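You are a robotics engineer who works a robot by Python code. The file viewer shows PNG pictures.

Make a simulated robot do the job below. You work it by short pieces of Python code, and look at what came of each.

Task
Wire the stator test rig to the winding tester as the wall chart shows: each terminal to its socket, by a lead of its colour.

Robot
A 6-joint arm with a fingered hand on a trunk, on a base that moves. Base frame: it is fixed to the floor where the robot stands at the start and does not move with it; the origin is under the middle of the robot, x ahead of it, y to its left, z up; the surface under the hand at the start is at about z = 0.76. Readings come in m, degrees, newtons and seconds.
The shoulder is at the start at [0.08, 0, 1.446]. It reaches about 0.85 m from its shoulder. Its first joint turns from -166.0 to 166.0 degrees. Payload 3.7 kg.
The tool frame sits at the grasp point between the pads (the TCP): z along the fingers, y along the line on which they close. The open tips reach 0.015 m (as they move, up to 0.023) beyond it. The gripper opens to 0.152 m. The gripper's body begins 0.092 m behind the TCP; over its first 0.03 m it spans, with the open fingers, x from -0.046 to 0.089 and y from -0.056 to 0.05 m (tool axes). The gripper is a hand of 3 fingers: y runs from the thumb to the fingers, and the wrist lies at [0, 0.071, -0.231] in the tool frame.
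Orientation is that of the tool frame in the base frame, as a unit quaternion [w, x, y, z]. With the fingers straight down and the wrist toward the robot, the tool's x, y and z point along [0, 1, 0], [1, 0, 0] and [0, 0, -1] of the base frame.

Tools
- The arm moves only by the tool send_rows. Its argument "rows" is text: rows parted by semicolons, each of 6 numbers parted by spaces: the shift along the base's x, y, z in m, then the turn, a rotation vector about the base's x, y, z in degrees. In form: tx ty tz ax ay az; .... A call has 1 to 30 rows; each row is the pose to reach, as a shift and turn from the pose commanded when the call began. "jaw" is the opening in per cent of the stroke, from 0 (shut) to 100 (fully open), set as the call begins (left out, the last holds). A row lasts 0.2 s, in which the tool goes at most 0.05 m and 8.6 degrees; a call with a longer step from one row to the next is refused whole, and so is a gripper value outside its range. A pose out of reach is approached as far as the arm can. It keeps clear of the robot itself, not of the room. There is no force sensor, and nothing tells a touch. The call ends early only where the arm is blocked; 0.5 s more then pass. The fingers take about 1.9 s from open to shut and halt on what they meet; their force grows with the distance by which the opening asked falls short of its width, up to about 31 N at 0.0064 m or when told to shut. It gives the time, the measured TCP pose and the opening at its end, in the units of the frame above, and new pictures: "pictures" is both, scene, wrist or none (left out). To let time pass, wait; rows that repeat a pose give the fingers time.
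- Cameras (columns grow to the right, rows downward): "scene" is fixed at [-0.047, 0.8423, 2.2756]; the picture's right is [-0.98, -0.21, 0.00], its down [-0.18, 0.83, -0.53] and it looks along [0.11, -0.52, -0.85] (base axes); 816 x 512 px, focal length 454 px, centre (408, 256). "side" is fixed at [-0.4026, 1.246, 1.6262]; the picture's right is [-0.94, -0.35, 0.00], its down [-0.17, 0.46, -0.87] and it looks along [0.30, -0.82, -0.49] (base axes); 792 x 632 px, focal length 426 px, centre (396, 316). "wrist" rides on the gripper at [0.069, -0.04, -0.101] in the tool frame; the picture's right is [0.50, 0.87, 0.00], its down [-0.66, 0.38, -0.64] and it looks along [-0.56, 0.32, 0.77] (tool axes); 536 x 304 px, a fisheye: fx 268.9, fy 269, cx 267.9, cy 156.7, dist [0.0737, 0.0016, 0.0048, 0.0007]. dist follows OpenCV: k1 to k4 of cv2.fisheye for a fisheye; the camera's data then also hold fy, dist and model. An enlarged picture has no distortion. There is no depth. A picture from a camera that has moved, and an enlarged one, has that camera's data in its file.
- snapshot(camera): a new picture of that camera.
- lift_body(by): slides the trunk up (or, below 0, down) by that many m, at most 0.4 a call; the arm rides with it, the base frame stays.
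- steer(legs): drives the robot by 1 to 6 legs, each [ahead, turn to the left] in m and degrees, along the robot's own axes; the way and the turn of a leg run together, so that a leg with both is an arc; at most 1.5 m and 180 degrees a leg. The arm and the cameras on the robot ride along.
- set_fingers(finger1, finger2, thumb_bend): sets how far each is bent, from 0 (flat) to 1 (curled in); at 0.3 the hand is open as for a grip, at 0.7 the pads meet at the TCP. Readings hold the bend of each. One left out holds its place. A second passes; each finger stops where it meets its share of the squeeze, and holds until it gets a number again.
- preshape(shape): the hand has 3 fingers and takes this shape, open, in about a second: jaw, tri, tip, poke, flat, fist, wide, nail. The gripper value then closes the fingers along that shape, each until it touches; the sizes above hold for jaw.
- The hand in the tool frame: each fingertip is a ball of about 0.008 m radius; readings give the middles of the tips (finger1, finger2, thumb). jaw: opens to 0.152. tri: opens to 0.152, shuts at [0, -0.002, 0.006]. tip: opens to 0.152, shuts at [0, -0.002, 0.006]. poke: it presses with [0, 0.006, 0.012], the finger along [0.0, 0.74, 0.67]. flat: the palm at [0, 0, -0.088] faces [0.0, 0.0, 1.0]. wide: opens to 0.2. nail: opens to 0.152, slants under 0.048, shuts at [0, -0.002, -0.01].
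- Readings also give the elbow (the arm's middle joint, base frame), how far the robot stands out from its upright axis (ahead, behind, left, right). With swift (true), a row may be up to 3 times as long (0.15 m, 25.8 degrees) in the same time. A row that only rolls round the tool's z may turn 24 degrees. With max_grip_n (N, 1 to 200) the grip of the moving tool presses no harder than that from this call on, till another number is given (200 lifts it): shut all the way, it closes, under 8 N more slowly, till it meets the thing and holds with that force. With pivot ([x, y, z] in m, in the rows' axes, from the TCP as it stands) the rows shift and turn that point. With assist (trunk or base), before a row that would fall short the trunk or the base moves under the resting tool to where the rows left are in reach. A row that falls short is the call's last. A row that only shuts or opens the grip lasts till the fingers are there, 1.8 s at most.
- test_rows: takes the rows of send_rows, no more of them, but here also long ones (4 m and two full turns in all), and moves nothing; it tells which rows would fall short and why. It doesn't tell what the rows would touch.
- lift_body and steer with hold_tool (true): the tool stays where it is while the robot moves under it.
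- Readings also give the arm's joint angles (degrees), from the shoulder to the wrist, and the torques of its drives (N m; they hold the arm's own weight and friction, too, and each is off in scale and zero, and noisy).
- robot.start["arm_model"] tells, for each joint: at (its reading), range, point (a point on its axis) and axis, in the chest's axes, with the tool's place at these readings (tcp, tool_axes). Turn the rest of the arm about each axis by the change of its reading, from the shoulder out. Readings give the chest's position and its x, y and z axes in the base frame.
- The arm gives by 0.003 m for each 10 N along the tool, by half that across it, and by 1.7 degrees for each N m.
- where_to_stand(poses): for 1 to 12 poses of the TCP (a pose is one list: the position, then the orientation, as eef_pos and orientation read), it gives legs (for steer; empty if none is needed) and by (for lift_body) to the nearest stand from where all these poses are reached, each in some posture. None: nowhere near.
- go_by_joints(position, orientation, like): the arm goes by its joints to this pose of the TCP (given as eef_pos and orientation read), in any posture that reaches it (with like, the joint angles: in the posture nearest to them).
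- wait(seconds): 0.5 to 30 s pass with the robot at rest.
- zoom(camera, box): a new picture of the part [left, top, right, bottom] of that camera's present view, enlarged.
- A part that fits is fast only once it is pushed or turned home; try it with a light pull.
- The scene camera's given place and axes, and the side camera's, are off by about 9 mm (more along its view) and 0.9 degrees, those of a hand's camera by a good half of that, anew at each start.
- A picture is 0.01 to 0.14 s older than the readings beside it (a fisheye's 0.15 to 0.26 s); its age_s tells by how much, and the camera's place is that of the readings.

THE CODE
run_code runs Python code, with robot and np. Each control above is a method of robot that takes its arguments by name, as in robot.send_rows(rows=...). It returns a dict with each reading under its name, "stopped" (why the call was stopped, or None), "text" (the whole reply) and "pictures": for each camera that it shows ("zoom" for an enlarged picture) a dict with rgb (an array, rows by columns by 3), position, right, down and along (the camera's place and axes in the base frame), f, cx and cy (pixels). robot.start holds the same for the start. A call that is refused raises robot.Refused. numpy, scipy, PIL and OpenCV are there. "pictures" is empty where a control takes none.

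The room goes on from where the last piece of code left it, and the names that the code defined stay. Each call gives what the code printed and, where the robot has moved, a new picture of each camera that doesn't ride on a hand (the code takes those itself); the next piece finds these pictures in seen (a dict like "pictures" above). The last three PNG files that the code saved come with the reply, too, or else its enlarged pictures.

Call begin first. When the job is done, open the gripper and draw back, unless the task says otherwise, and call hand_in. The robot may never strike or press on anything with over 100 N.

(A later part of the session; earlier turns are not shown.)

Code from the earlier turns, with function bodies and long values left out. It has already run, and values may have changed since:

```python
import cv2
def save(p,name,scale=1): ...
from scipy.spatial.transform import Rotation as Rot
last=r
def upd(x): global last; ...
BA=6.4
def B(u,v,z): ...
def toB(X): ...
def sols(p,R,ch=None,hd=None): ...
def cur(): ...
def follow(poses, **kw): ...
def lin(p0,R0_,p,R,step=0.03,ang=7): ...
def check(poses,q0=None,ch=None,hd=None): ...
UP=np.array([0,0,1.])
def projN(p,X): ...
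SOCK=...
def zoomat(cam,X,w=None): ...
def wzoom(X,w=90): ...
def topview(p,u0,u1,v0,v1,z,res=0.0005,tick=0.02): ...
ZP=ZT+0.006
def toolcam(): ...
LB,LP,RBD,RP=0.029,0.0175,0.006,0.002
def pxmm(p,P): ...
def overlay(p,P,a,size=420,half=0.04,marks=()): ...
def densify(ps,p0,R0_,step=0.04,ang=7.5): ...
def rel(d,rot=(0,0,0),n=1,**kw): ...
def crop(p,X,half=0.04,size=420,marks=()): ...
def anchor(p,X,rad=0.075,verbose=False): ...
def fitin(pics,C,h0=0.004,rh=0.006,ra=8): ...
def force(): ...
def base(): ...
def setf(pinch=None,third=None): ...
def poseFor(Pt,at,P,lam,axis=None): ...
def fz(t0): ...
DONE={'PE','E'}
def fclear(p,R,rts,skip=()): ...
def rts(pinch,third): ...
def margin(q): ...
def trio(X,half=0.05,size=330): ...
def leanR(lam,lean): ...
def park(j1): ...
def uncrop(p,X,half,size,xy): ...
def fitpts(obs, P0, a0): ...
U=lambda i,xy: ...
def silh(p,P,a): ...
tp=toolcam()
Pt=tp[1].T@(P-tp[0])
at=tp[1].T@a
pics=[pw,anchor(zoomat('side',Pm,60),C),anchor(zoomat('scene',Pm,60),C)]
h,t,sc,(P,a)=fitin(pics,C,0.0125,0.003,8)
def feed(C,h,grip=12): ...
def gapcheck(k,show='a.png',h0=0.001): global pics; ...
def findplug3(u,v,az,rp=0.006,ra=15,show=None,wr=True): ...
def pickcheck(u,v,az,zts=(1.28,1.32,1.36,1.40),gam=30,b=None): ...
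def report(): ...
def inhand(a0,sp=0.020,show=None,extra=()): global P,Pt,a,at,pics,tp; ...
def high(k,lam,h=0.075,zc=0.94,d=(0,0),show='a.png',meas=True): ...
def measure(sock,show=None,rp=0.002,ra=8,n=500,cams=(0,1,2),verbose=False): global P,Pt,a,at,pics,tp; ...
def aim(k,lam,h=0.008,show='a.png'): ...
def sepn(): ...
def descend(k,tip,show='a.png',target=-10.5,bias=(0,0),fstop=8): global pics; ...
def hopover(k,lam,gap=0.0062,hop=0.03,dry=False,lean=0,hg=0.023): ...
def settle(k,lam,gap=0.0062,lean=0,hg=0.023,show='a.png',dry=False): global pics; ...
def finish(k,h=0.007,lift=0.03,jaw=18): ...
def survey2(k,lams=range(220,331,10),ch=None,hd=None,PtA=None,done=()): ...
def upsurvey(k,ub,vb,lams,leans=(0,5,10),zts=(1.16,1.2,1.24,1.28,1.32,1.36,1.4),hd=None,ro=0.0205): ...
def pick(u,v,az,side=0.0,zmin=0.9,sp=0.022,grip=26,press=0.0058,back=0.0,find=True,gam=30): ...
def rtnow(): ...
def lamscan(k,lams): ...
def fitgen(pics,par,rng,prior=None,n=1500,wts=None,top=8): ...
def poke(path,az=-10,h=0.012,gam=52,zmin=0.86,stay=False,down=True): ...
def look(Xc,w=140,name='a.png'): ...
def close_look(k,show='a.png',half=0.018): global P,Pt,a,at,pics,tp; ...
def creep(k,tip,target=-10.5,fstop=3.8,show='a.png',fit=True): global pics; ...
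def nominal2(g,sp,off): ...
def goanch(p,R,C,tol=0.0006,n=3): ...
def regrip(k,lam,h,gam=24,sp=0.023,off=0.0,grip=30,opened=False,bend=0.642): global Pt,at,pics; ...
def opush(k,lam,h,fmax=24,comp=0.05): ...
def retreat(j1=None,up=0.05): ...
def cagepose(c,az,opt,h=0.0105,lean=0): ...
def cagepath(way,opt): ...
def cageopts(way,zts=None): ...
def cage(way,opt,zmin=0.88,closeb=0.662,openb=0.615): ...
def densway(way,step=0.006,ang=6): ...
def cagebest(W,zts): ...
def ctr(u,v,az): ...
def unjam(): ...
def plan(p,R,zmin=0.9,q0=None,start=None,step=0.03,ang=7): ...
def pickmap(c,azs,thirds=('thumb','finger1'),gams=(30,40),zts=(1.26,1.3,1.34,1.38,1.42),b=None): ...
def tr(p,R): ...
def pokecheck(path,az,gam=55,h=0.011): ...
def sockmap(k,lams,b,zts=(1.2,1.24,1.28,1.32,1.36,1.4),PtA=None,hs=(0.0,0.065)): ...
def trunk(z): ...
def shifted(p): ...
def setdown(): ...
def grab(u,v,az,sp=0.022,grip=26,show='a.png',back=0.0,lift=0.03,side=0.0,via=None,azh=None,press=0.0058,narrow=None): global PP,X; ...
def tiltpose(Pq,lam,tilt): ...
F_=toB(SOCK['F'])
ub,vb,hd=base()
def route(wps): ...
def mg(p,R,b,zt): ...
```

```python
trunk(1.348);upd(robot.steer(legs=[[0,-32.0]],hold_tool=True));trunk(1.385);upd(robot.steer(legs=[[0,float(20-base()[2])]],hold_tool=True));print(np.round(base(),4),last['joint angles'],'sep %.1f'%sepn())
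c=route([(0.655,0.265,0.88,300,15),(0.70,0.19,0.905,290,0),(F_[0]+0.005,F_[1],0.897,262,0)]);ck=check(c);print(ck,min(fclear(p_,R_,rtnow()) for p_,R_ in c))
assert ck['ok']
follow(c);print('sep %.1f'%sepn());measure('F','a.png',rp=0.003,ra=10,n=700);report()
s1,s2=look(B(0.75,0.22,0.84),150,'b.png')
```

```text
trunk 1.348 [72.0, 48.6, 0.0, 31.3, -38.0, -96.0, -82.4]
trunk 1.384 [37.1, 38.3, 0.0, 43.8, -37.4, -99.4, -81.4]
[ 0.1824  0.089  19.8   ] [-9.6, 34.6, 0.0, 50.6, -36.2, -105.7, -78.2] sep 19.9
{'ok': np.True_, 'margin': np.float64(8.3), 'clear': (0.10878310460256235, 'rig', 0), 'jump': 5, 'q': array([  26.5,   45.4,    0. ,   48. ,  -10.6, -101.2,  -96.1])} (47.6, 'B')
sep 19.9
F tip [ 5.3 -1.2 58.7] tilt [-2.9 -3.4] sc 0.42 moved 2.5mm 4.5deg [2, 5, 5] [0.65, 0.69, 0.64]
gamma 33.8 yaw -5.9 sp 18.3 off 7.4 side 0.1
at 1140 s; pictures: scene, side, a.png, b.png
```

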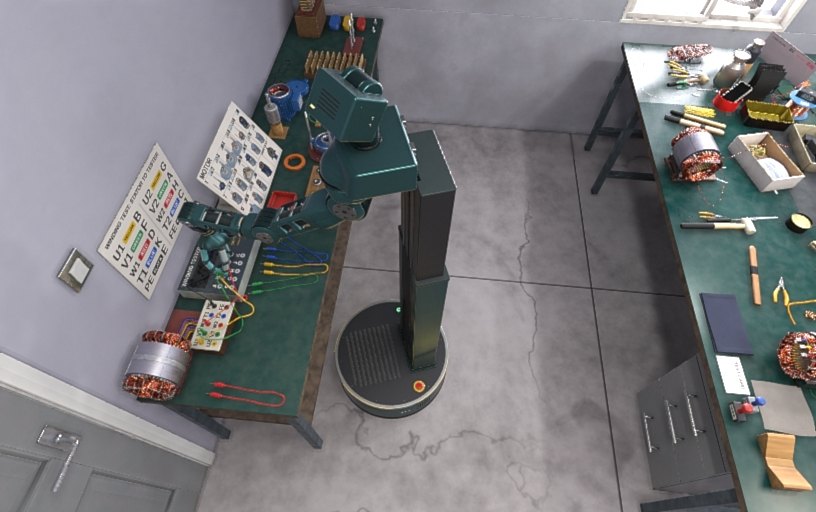

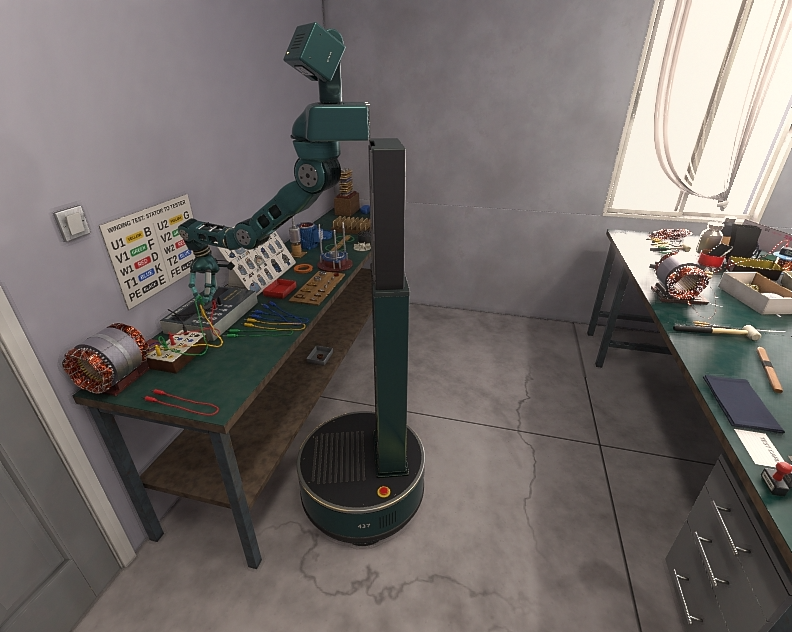

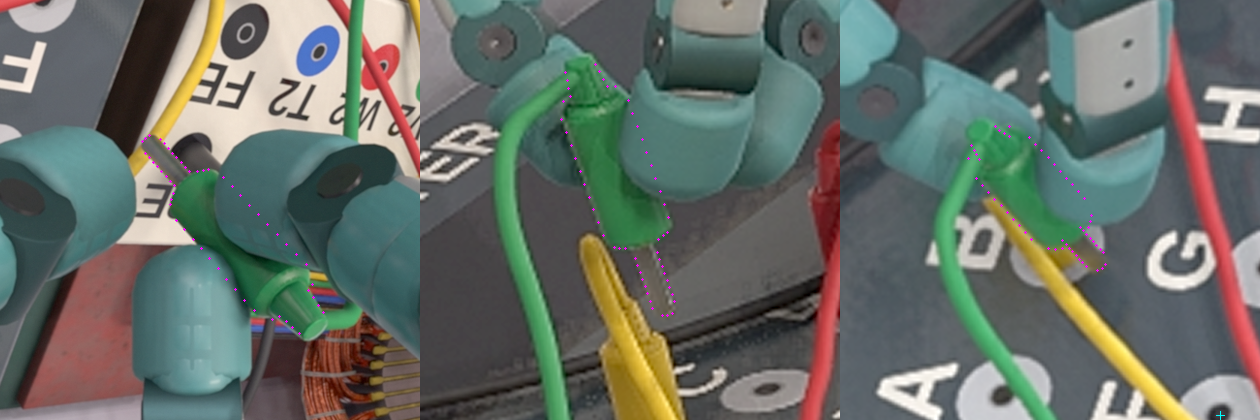

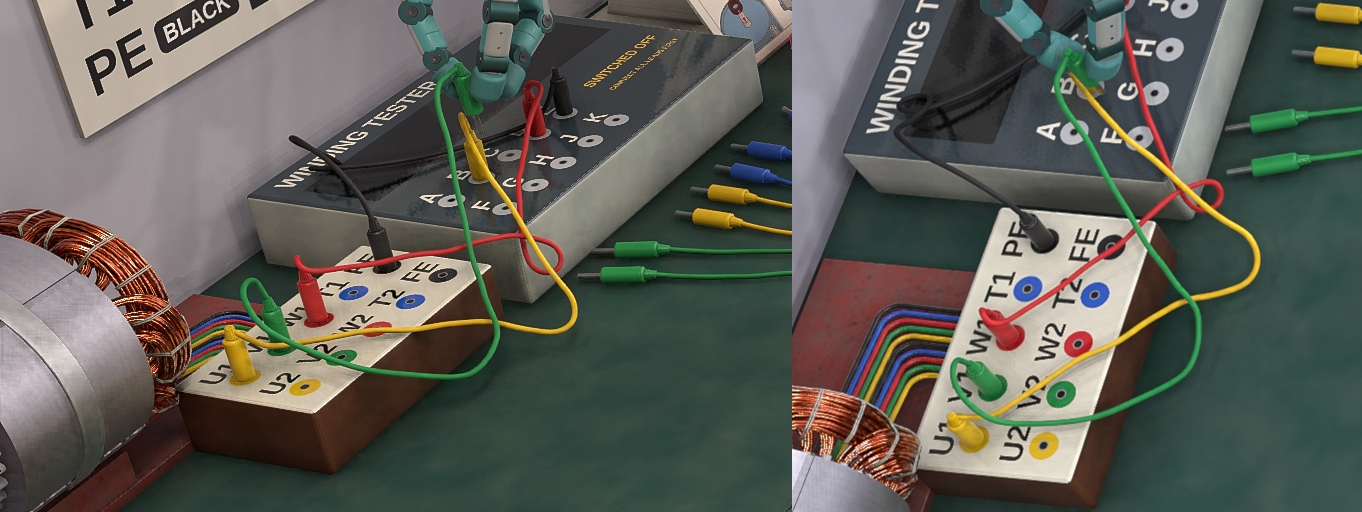

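```python
trunk(1.352);measure('F',rp=0.002,ra=4,n=300);lamscan('F',(245,255,265))
p,R=poseFor(Pt,at,SOCK['F']+UP*(LP+0.03)+B(0,-0.004,0),255);rel(p-tp[0],np.degrees(Rot.from_matrix(R@tp[1].T).as_rotvec()),n=6)
measure('F',rp=0.002,ra=4,n=300);tip=aim('F',255,show='b.png');report()
rel(-B(tip[0],tip[1],tip[2]-3.0)*0.001,n=2);tip=close_look('F')
```

```text
trunk 1.355 [26.6, 45.5, 0.0, 54.3, -10.9, -107.6, -97.7]
F tip [ 5.4 -0.5 57.9] tilt [-3.2 -3.6] sc 0.41 moved 2.3mm 0.2deg [2, 5, 5] [0.65, 0.69, 0.64]
245 (0.4, 'tester') (2.2, 'tester') [14] [2]
255 (0.4, 'tester') (2.2, 'tester') [19] [6]
265 (0.4, 'tester') (2.2, 'tester') [23] [10]
F tip [-1.5 -4.9 30.4] tilt [-0.1  0.3] sc 0.35 moved 1.2mm 0.2deg [2, 5, 4] [0.65, 0.69, 0.64]
F tip [-0.4  1.4  8.1] tilt [-2.4  1.6] sc 0.31 moved 0.9mm 3.0deg [3, 5, 4] [0.65, 0.69, 0.64]
F tip [0.1 0.6 7. ] tilt [ 0.2 -0.7] sc 0.32 moved 0.9mm 0.8deg [2, 5, 3] [0.65, 0.69, 0.64]
gamma 33.4 yaw -3.2 sp 18.3 off 7.6 side -0.7
F close tip [ 0.5 -0.5  4.9] tilt [ 0.8 -0.2] sc 0.28
at 1148 s; pictures: scene, side, b.png, a.png
```

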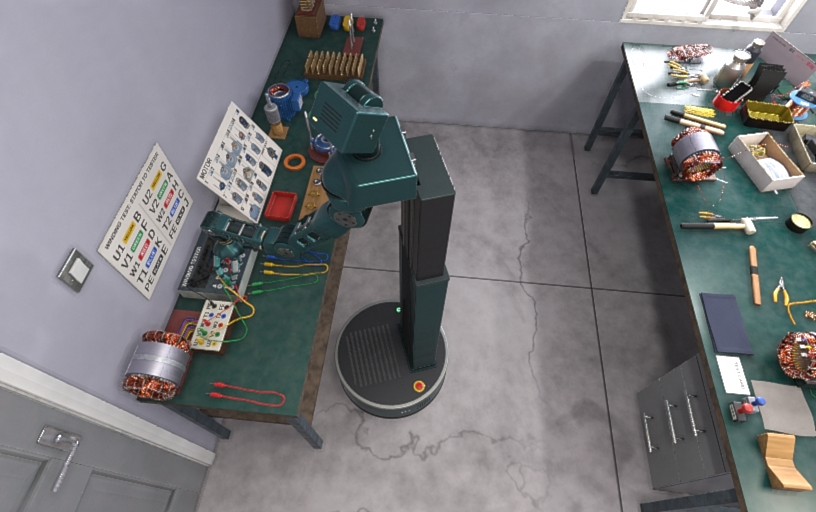

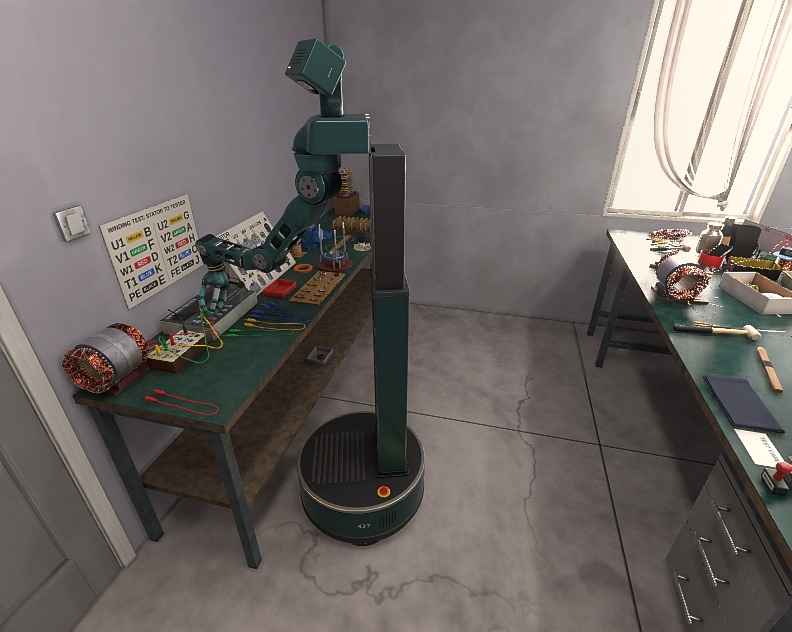

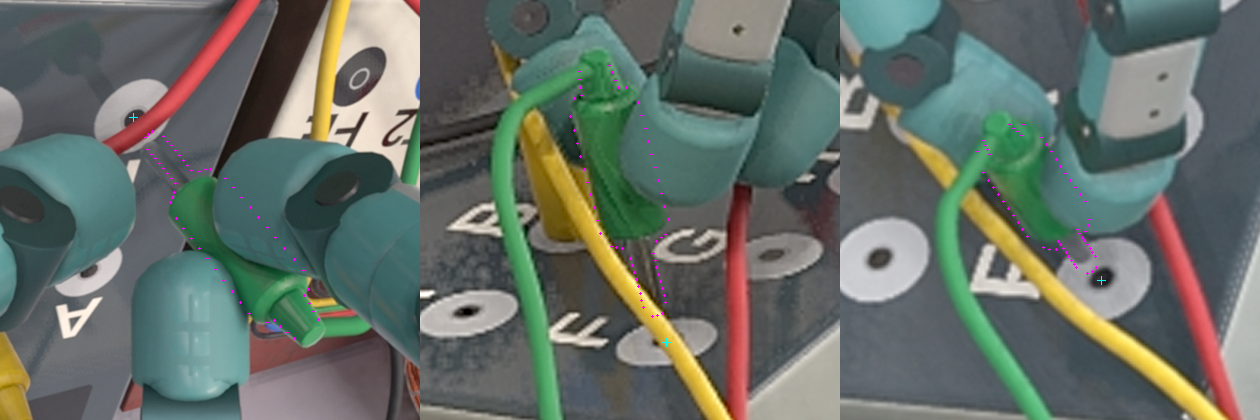

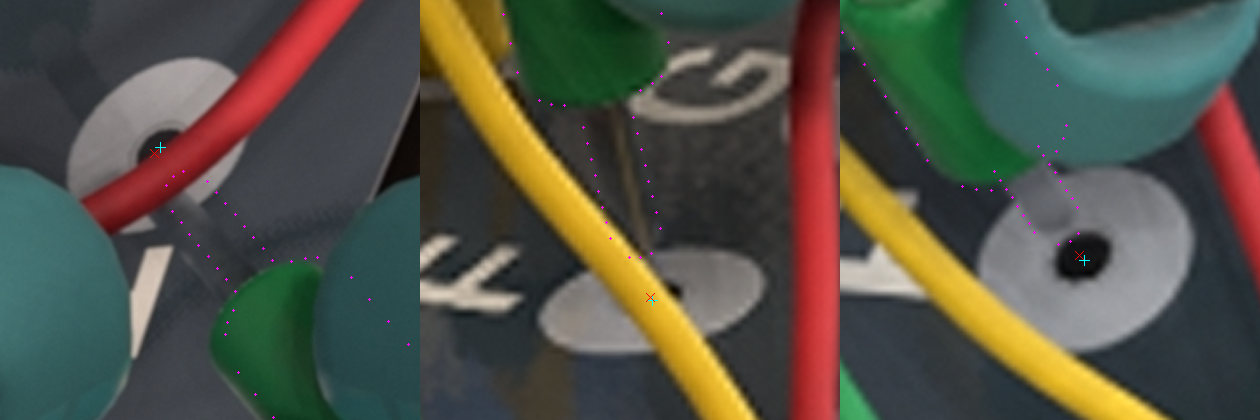

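```python
C=SOCK['F'];Pm=C+UP*0.03
def boost(im): 
    lab=cv2.cvtColor(im,cv2.COLOR_RGB2LAB);lab[...,0]=cv2.createCLAHE(3.0,(4,4)).apply(lab[...,0]);return cv2.cvtColor(lab,cv2.COLOR_LAB2RGB)
def pickview(Pm,half=0.036,size=520):
    ims=[]
    for p in pics:
        im=boost(crop(p,Pm,half,size))
        for t in range(0,size,50): cv2.line(im,(t,0),(t,6),(255,255,255),1);cv2.line(im,(0,t),(6,t),(255,255,255),1);cv2.putText(im,str(t),(t+2,16),0,0.35,(255,255,255),1);cv2.putText(im,str(t),(8,t+4),0,0.35,(255,255,255),1)
        ims.append(im)
    save(np.hstack(ims),'a.png')
pickview(Pm)
```

```text
at 1148 s; pictures: a.png
```

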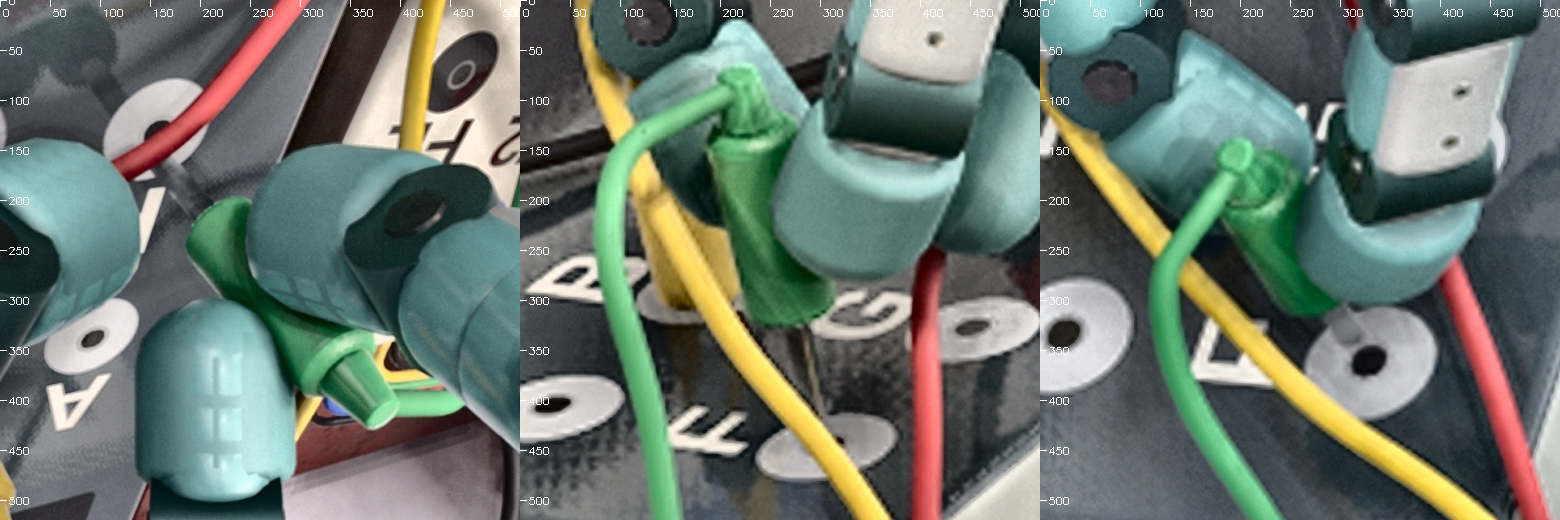

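```python
def manual(k,pts,Pm,half=0.036,size=520,show='a.png'):
    global P,a,Pt,at,tp
    C=SOCK[k];obs=[(pics[i],s,uncrop(pics[i],Pm,half,size,xy)) for i,s,xy in pts]
    P,a,r_=fitpts(obs,P,a);tp=toolcam();Pt=tp[1].T@(P-tp[0]);at=tp[1].T@a;tip=toB(P+a*LP-C)*1000;print(tip.round(1),np.degrees(toB(a)[:2]).round(1),r_)
    ims=[]
    for p in pics:
        im=boost(crop(p,Pm,half,420));c=projN(p,Pm);kk=420/(2*half*1000*pxmm(p,Pm));T=lambda uu:tuple(int(round(t)) for t in (uu-c)*kk+210)
        for uu in silh(p,P,a)[0]: cv2.circle(im,T(uu),1,(255,0,255),-1)
        cv2.drawMarker(im,T(projN(p,C)),(0,255,255),cv2.MARKER_CROSS,9,1);ims.append(im)
    save(np.hstack(ims),show);return tip
TOP=-0.0378
tip=manual('F',[(0,TOP,(382,413)),(0,LP-0.002,(169,168)),(1,TOP,(218,76)),(1,0,(272,303)),(2,TOP,(196,155)),(2,LP-0.001,(312,332))],Pm)
```

```text
[ 1.6 -1.7  4.4] [ 2.3 -1.6] [ 0.3 -0.1 -0.5 -0.4  0.  -0.6  0.1  0.4 -0.2 -0.1 -0.3  0.2]
at 1148 s; pictures: a.png
```

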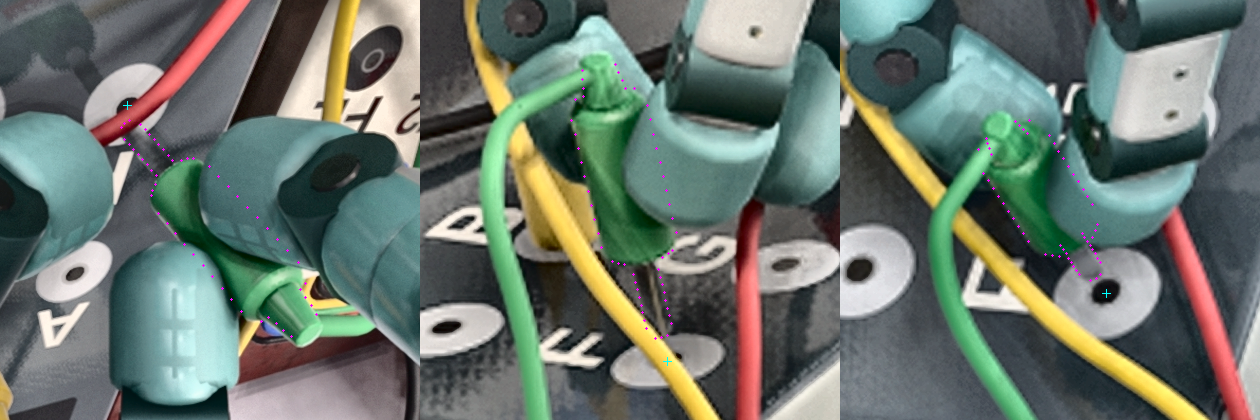

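```python
def repics(k,w=70):
    global pics,tp,P,a
    C=SOCK[k];upd(robot.wait(seconds=0.5));tp=toolcam();P=tp[0]+tp[1]@Pt;a=tp[1]@at
    pics=[anchor(p,C) for p in [wzoom(P-a*0.004,160),zoomat('side',P,w),zoomat('scene',P,w)]];print('predicted',(toB(P+a*LP-C)*1000).round(1))
def tipview(k,half=0.014,size=460):
    C=SOCK[k];Z=C+UP*0.006;ims=[]
    for p in pics:
        im=boost(crop(p,Z,half,size));c=projN(p,Z);kk=size/(2*half*1000*pxmm(p,Z));T=lambda X_:tuple(int(round(t)) for t in (projN(p,X_)-c)*kk+size/2)
        o=np.array(p['position']);n=np.cross(UP,C-o);n/=np.linalg.norm(n)
        for s_ in (1,-1):
            for z_ in np.arange(0,0.019,0.002): cv2.circle(im,T(C+UP*z_+n*s_*RP),1,(0,255,255),-1)
        cv2.drawMarker(im,T(C),(0,255,255),cv2.MARKER_CROSS,11,1);ims.append(im)
    save(np.hstack(ims),'a.png')
rel(-B(tip[0],tip[1],tip[2]-2.2)*0.001,n=2);repics('F');tipview('F')
```

```text
predicted [ 0.1 -2.1  1.9]
at 1149 s; pictures: scene, side, a.png
```

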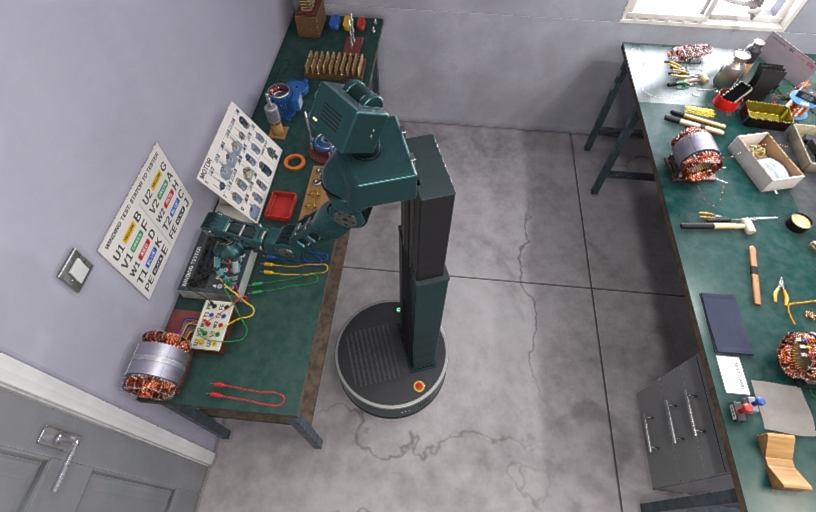

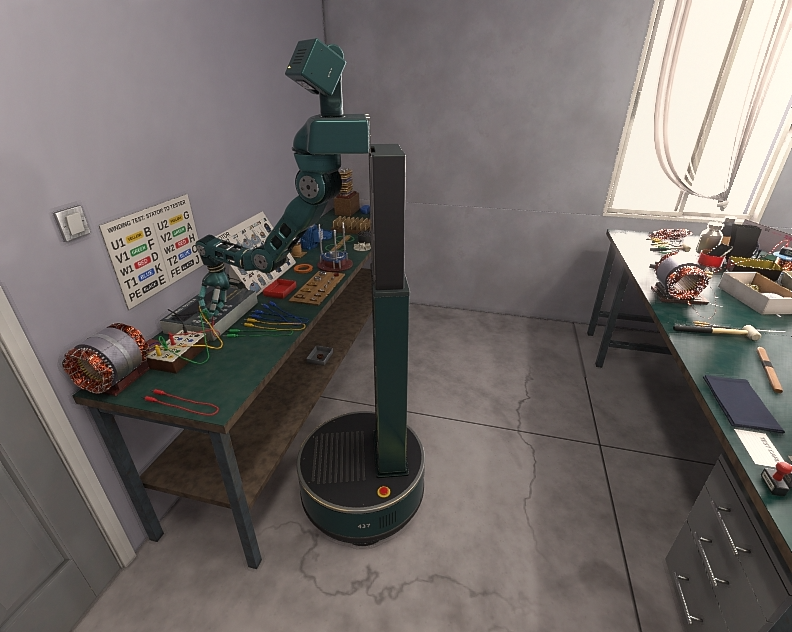

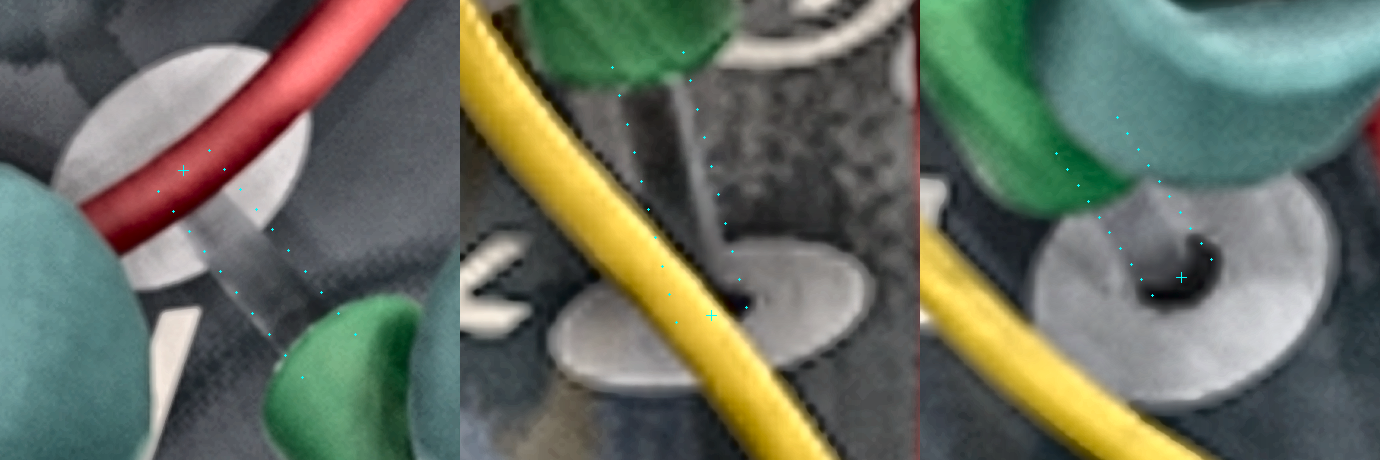

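```python
h=creep('F',np.array([0.3,-0.4,2.1]),target=-5.0,fstop=2.5)
```

```text
creep ['-0.6/-0.3N/19.9', '-2.2/-0.2N/19.9', '-3.5/1.3N/19.9', '-5.4/3.9N/19.9']
gap 13.3 [ 2.3 -2.3] 0.27
at 1153 s; pictures: scene, side, a.png
```

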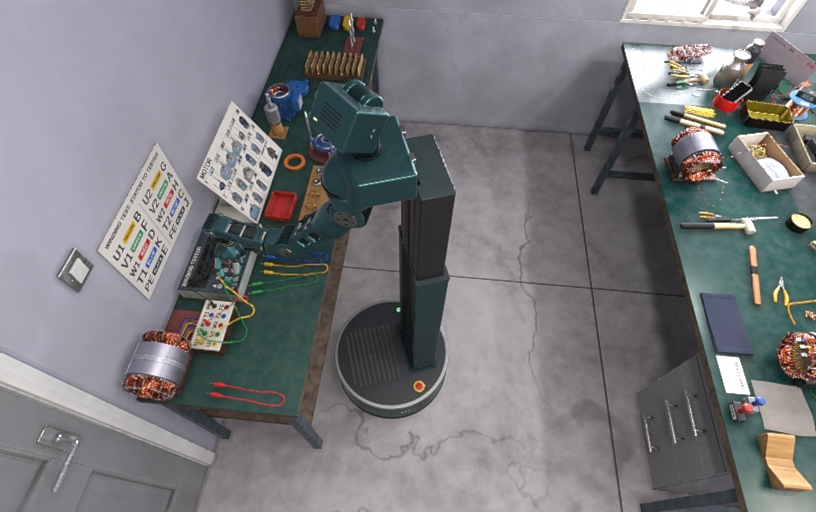

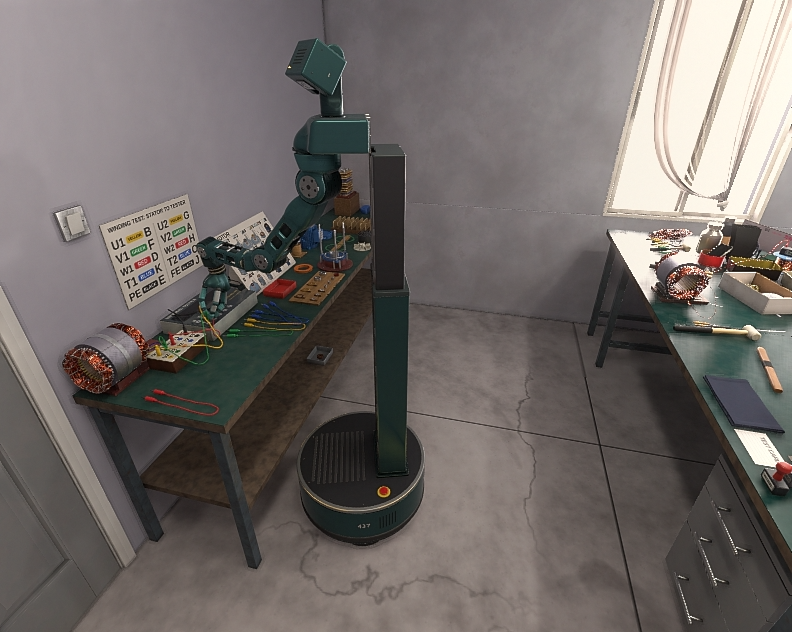

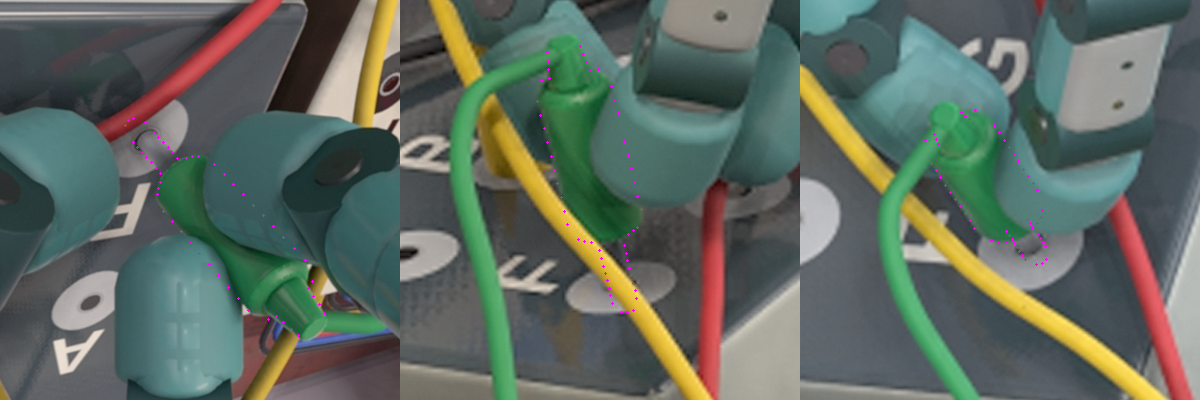

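```python
def regrip(k,lam,h,gam=24,sp=0.023,off=0.0,grip=30,opened=False,bend=0.642,unload=0.0007,fit=True):
    global Pt,at,pics
    C=SOCK[k]
    if not opened:
        if unload: rel(UP*unload)
        setf(bend,0.64);upd(robot.wait(seconds=0.5))
    Pm=C+UP*0.02;pics=[anchor(p,C) for p in [wzoom(Pm,150),zoomat('side',Pm,60),zoomat('scene',Pm,60)]]
    if fit: h,t,sc,(P_,a_)=fitin(pics,C,h,0.003,6);print('gap %.1f'%(h*1000),t.round(1),round(sc,2))
    else: P_,a_=C+UP*h,-UP
    G=P_-a_*sp;lean=np.r_[(G-C)[:2],0];Pt,at=nominal2(gam,sp,off);p,R=poseFor(Pt,at,C+UP*h+lean,lam)
    fc=fclear(p,R,[0.0205]*3,[k]);mm=check(lin(*cur(),p,R)+[(p-UP*0.025,R)]).get('margin');print('clear',fc,fclear(p-lean-UP*min(h,0.008),R,rts(0.013,0.02),[k]),mm)
    if fc[0]<-1.5 or mm is None or mm<1: raise Exception('regrip refused')
    pw=goanch(p,R,C);ims=[overlay(q,P_,a_,330,0.035) for q in [pw,zoomat('side',Pm,60)]]
    rel([0,0,0],max_grip_n=grip);setf(0.715);upd(robot.wait(seconds=0.5));print(last['bend'],'sep %.1f'%sepn())
    if np.linalg.norm(lean)>0.0007: rel(-lean)
    save(np.hstack(ims+[crop(wzoom(Pm,140),Pm,0.035,330),crop(zoomat('side',Pm,60),Pm,0.035,330)]),'b.png');return h
def feed2(k,h,fstop=8.0):
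    pos=lambda:np.mean([toolcam()[0],cur()[0]],0)
    upd(robot.wait(seconds=0.5));t0=force()[1];p0=pos();s0=sepn();log=[];cmd=0
    while cmd<h+0.002:
        rel([0,0,-0.0025],n=2);cmd+=0.0025;F=fz(t0);e=pos()-p0;log.append('%.1f/%.1fN/%.1f'%(e[2]*1000,F,sepn()))
        if s0-sepn()>2.5 or F>fstop or -e[2]>h-0.005: break
    print('feed',log);return h+e[2]
h=regrip('F',255,0.0133,gam=26,sp=0.022);h2=feed2('F',h)
save(trio(C+UP*0.015,0.035,400),'a.png')
```

```text
gap 13.2 [ 1.3 -3.4] 0.31
clear (13.4, 'tester') (5.6, 'tester') 12.9
goanch [-1.8 -1.   1.2] 3
[0.66, 0.67, 0.64] sep 23.5
feed ['-3.4/1.3N/23.5', '-4.6/1.7N/23.5', '-6.9/4.3N/23.5', '-8.3/7.8N/22.8']
at 1164 s; pictures: scene, side, b.png, a.png
```

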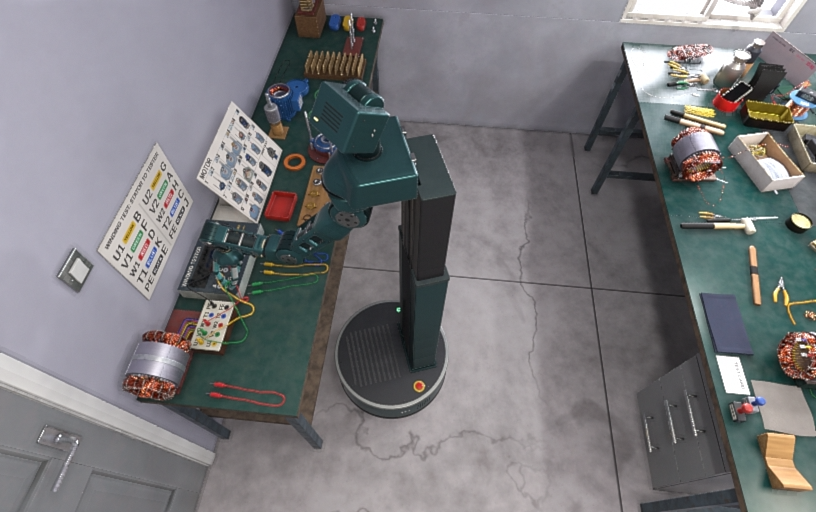

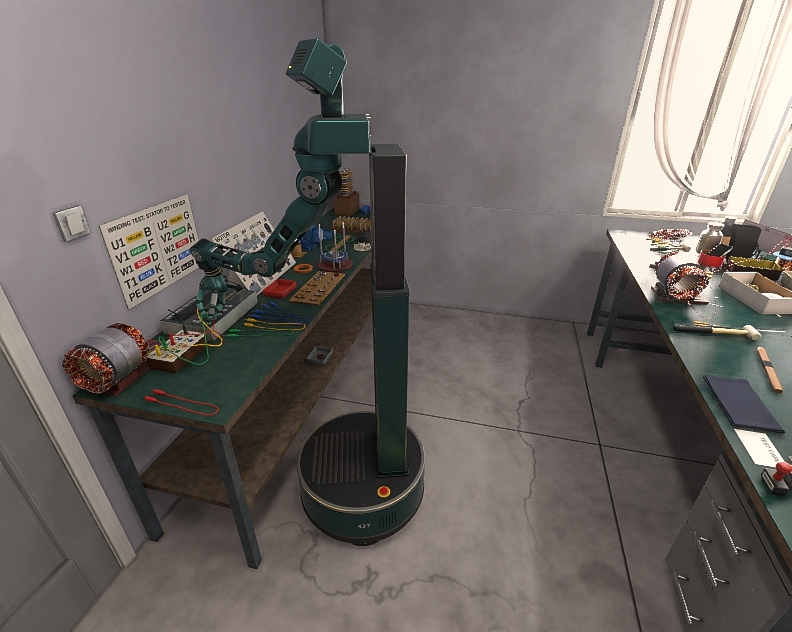

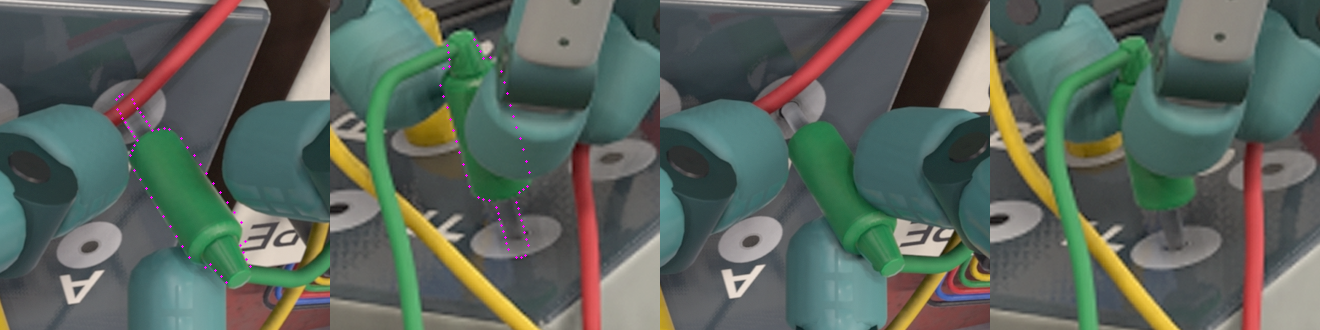

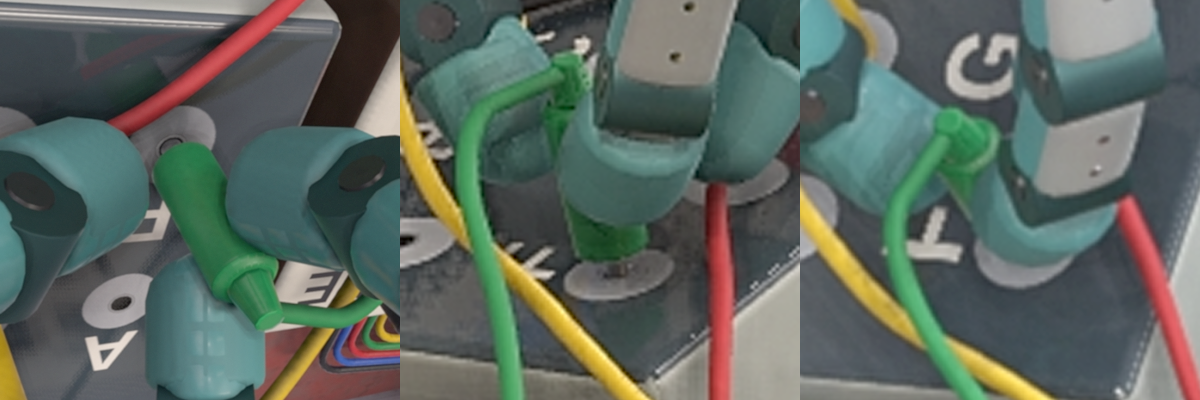

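```python
def shoulder(k,lam,gam=22,h=0.0057,fmax=24,lift=0.02):
    regrip(k,lam,h,gam=gam,sp=0.0345,off=0.0,unload=0.002,fit=False)
    opush(k,lam,h+0.001,fmax=fmax,comp=-0.04)
    rel([0,0,0.004]);setf(0.642,0.64);upd(robot.wait(seconds=0.5));rel([0,0,lift],n=3);return gapcheck(k)
shoulder('F',255)
```

```text
clear (20.5, 'tester') (14.9, 'tester') 10.8
goanch [ 0.5 -0.1  1. ] 2
[0.7, 0.7, 0.64] sep 11.4
3:1N/-2.2/-0.3/15.0 6:11N/-0.9/-0.2/15.3 9:9N/-4.6/-0.2/13.8 12:18N/-4.2/-0.5/13.8 15:19N/-6.2/-0.2/14.4 18:26N/-6.0/0.1/14.4 21:33N/-8.0/-0.1/14.6
drop 6.4, unloaded F 8.1 z -5.0 [[0.0062, 0.0042, 0.0047], [-0.0068, 0.0041, 0.0047], [0.0005, -0.0202, 0.0059]]
F gap 0.4 [0.5 0.5] 0.28
at 1181 s; pictures: scene, side, b.png, a.png
```

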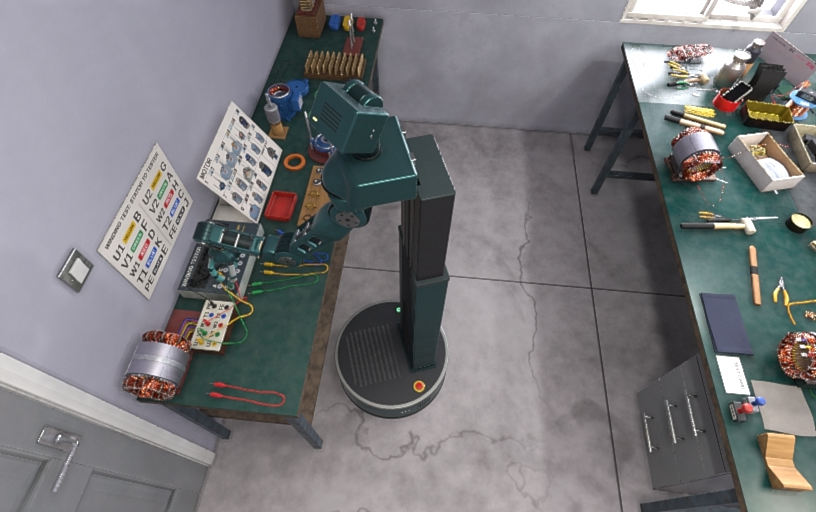

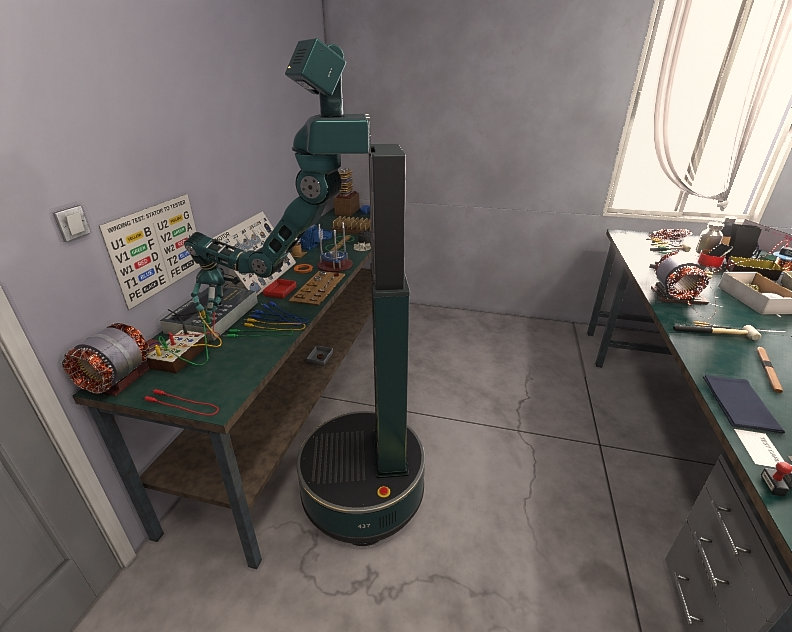

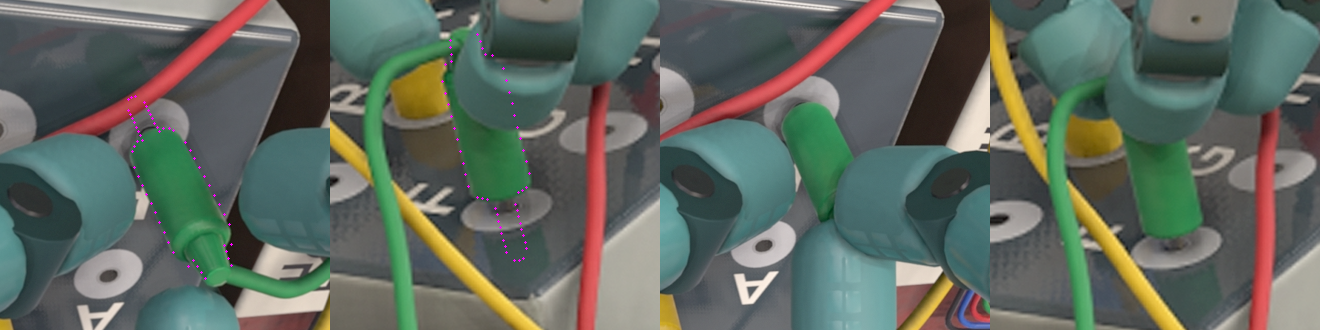

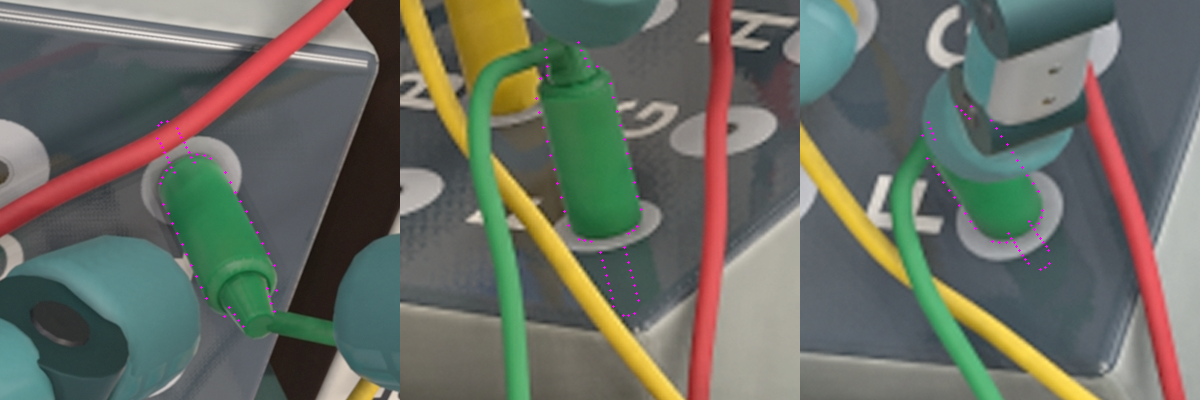

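```python
DONE.add('F')
upd(robot.lift_body(by=0.06));upd(robot.wait(seconds=0.5));park(-10)
upd(robot.steer(legs=[[0,float(-50-base()[2])]]));print(np.round(base(),4),last['joint angles'])
s1,s2=look(B(0.73,0.18,0.82),150)
save(topview(zoomat('scene',B(0.64,0.1,0.77),260),0.44,0.86,-0.2,0.4,ZP,0.0006),'b.png')
trunk(1.36)
survey2('A',range(220,251,5));survey2('V2',range(230,311,10))
```

```text
[  0.1795   0.0878 -48.8   ] [-10.3, 12.2, 0.0, 128.3, -20.4, -100.8, -60.1]
trunk 1.361 [-10.3, 19.6, 0.0, 132.7, -21.6, -111.8, -64.5]
A 220 obl (2.4, 'B') (5.3, 'B') 16 4 | up (10.6, 'B') (10.3, 'B') - -
A 225 obl (3.7, 'B') (5.6, 'tester') 17 6 | up (8.2, 'B') (8.5, 'B') - -
A 230 obl (4.3, 'tester') (5.6, 'tester') 19 7 | up (5.9, 'B') (6.8, 'B') - -
A 235 obl (4.3, 'B') (4.7, 'B') 21 9 | up (3.5, 'B') (5.1, 'B') - -
A 240 obl (1.5, 'B') (1.8, 'B') 19 11 | up (1.2, 'B') (3.4, 'B') - -
A 245 obl (-1.4, 'B') (-1.1, 'B') 16 13 | up (-1.1, 'B') (1.8, 'B') - -
A 250 obl (-4.2, 'B') (-4.0, 'B') 11 15 | up (-3.3, 'B') (0.4, 'B') - -
V2 230 obl (4.3, 'rig') (5.6, 'rig') 20 8 | up (1.7, 'V1') (5.5, 'V1') - -
V2 240 obl (4.3, 'rig') (5.6, 'rig') 16 10 | up (0.6, 'V1') (4.5, 'V1') - -
V2 250 obl (4.3, 'rig') (5.6, 'rig') 8 14 | up (1.7, 'V1') (5.4, 'V1') - -
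V2 260 obl (4.3, 'rig') (5.6, 'rig') - 18 | up (4.5, 'V1') (8.2, 'V1') - -
V2 270 obl (4.3, 'rig') (5.6, 'rig') - 14 | up (8.4, 'V1') (11.9, 'V1') - -
V2 280 obl (4.3, 'rig') (5.6, 'rig') - - | up (11.8, 'U1') (13.3, 'U1') - -
V2 290 obl (4.3, 'rig') (5.6, 'rig') - - | up (13.0, 'U1') (13.7, 'rig') - -
V2 300 obl (4.3, 'rig') (5.6, 'rig') - - | up (15.7, 'U1') (13.7, 'rig') - -
V2 310 obl (-3.8, 'W1') (-3.4, 'W1') - - | up (13.1, 'W1') (13.7, 'rig') - -
at 1191 s; pictures: scene, side, a.png, b.png
```

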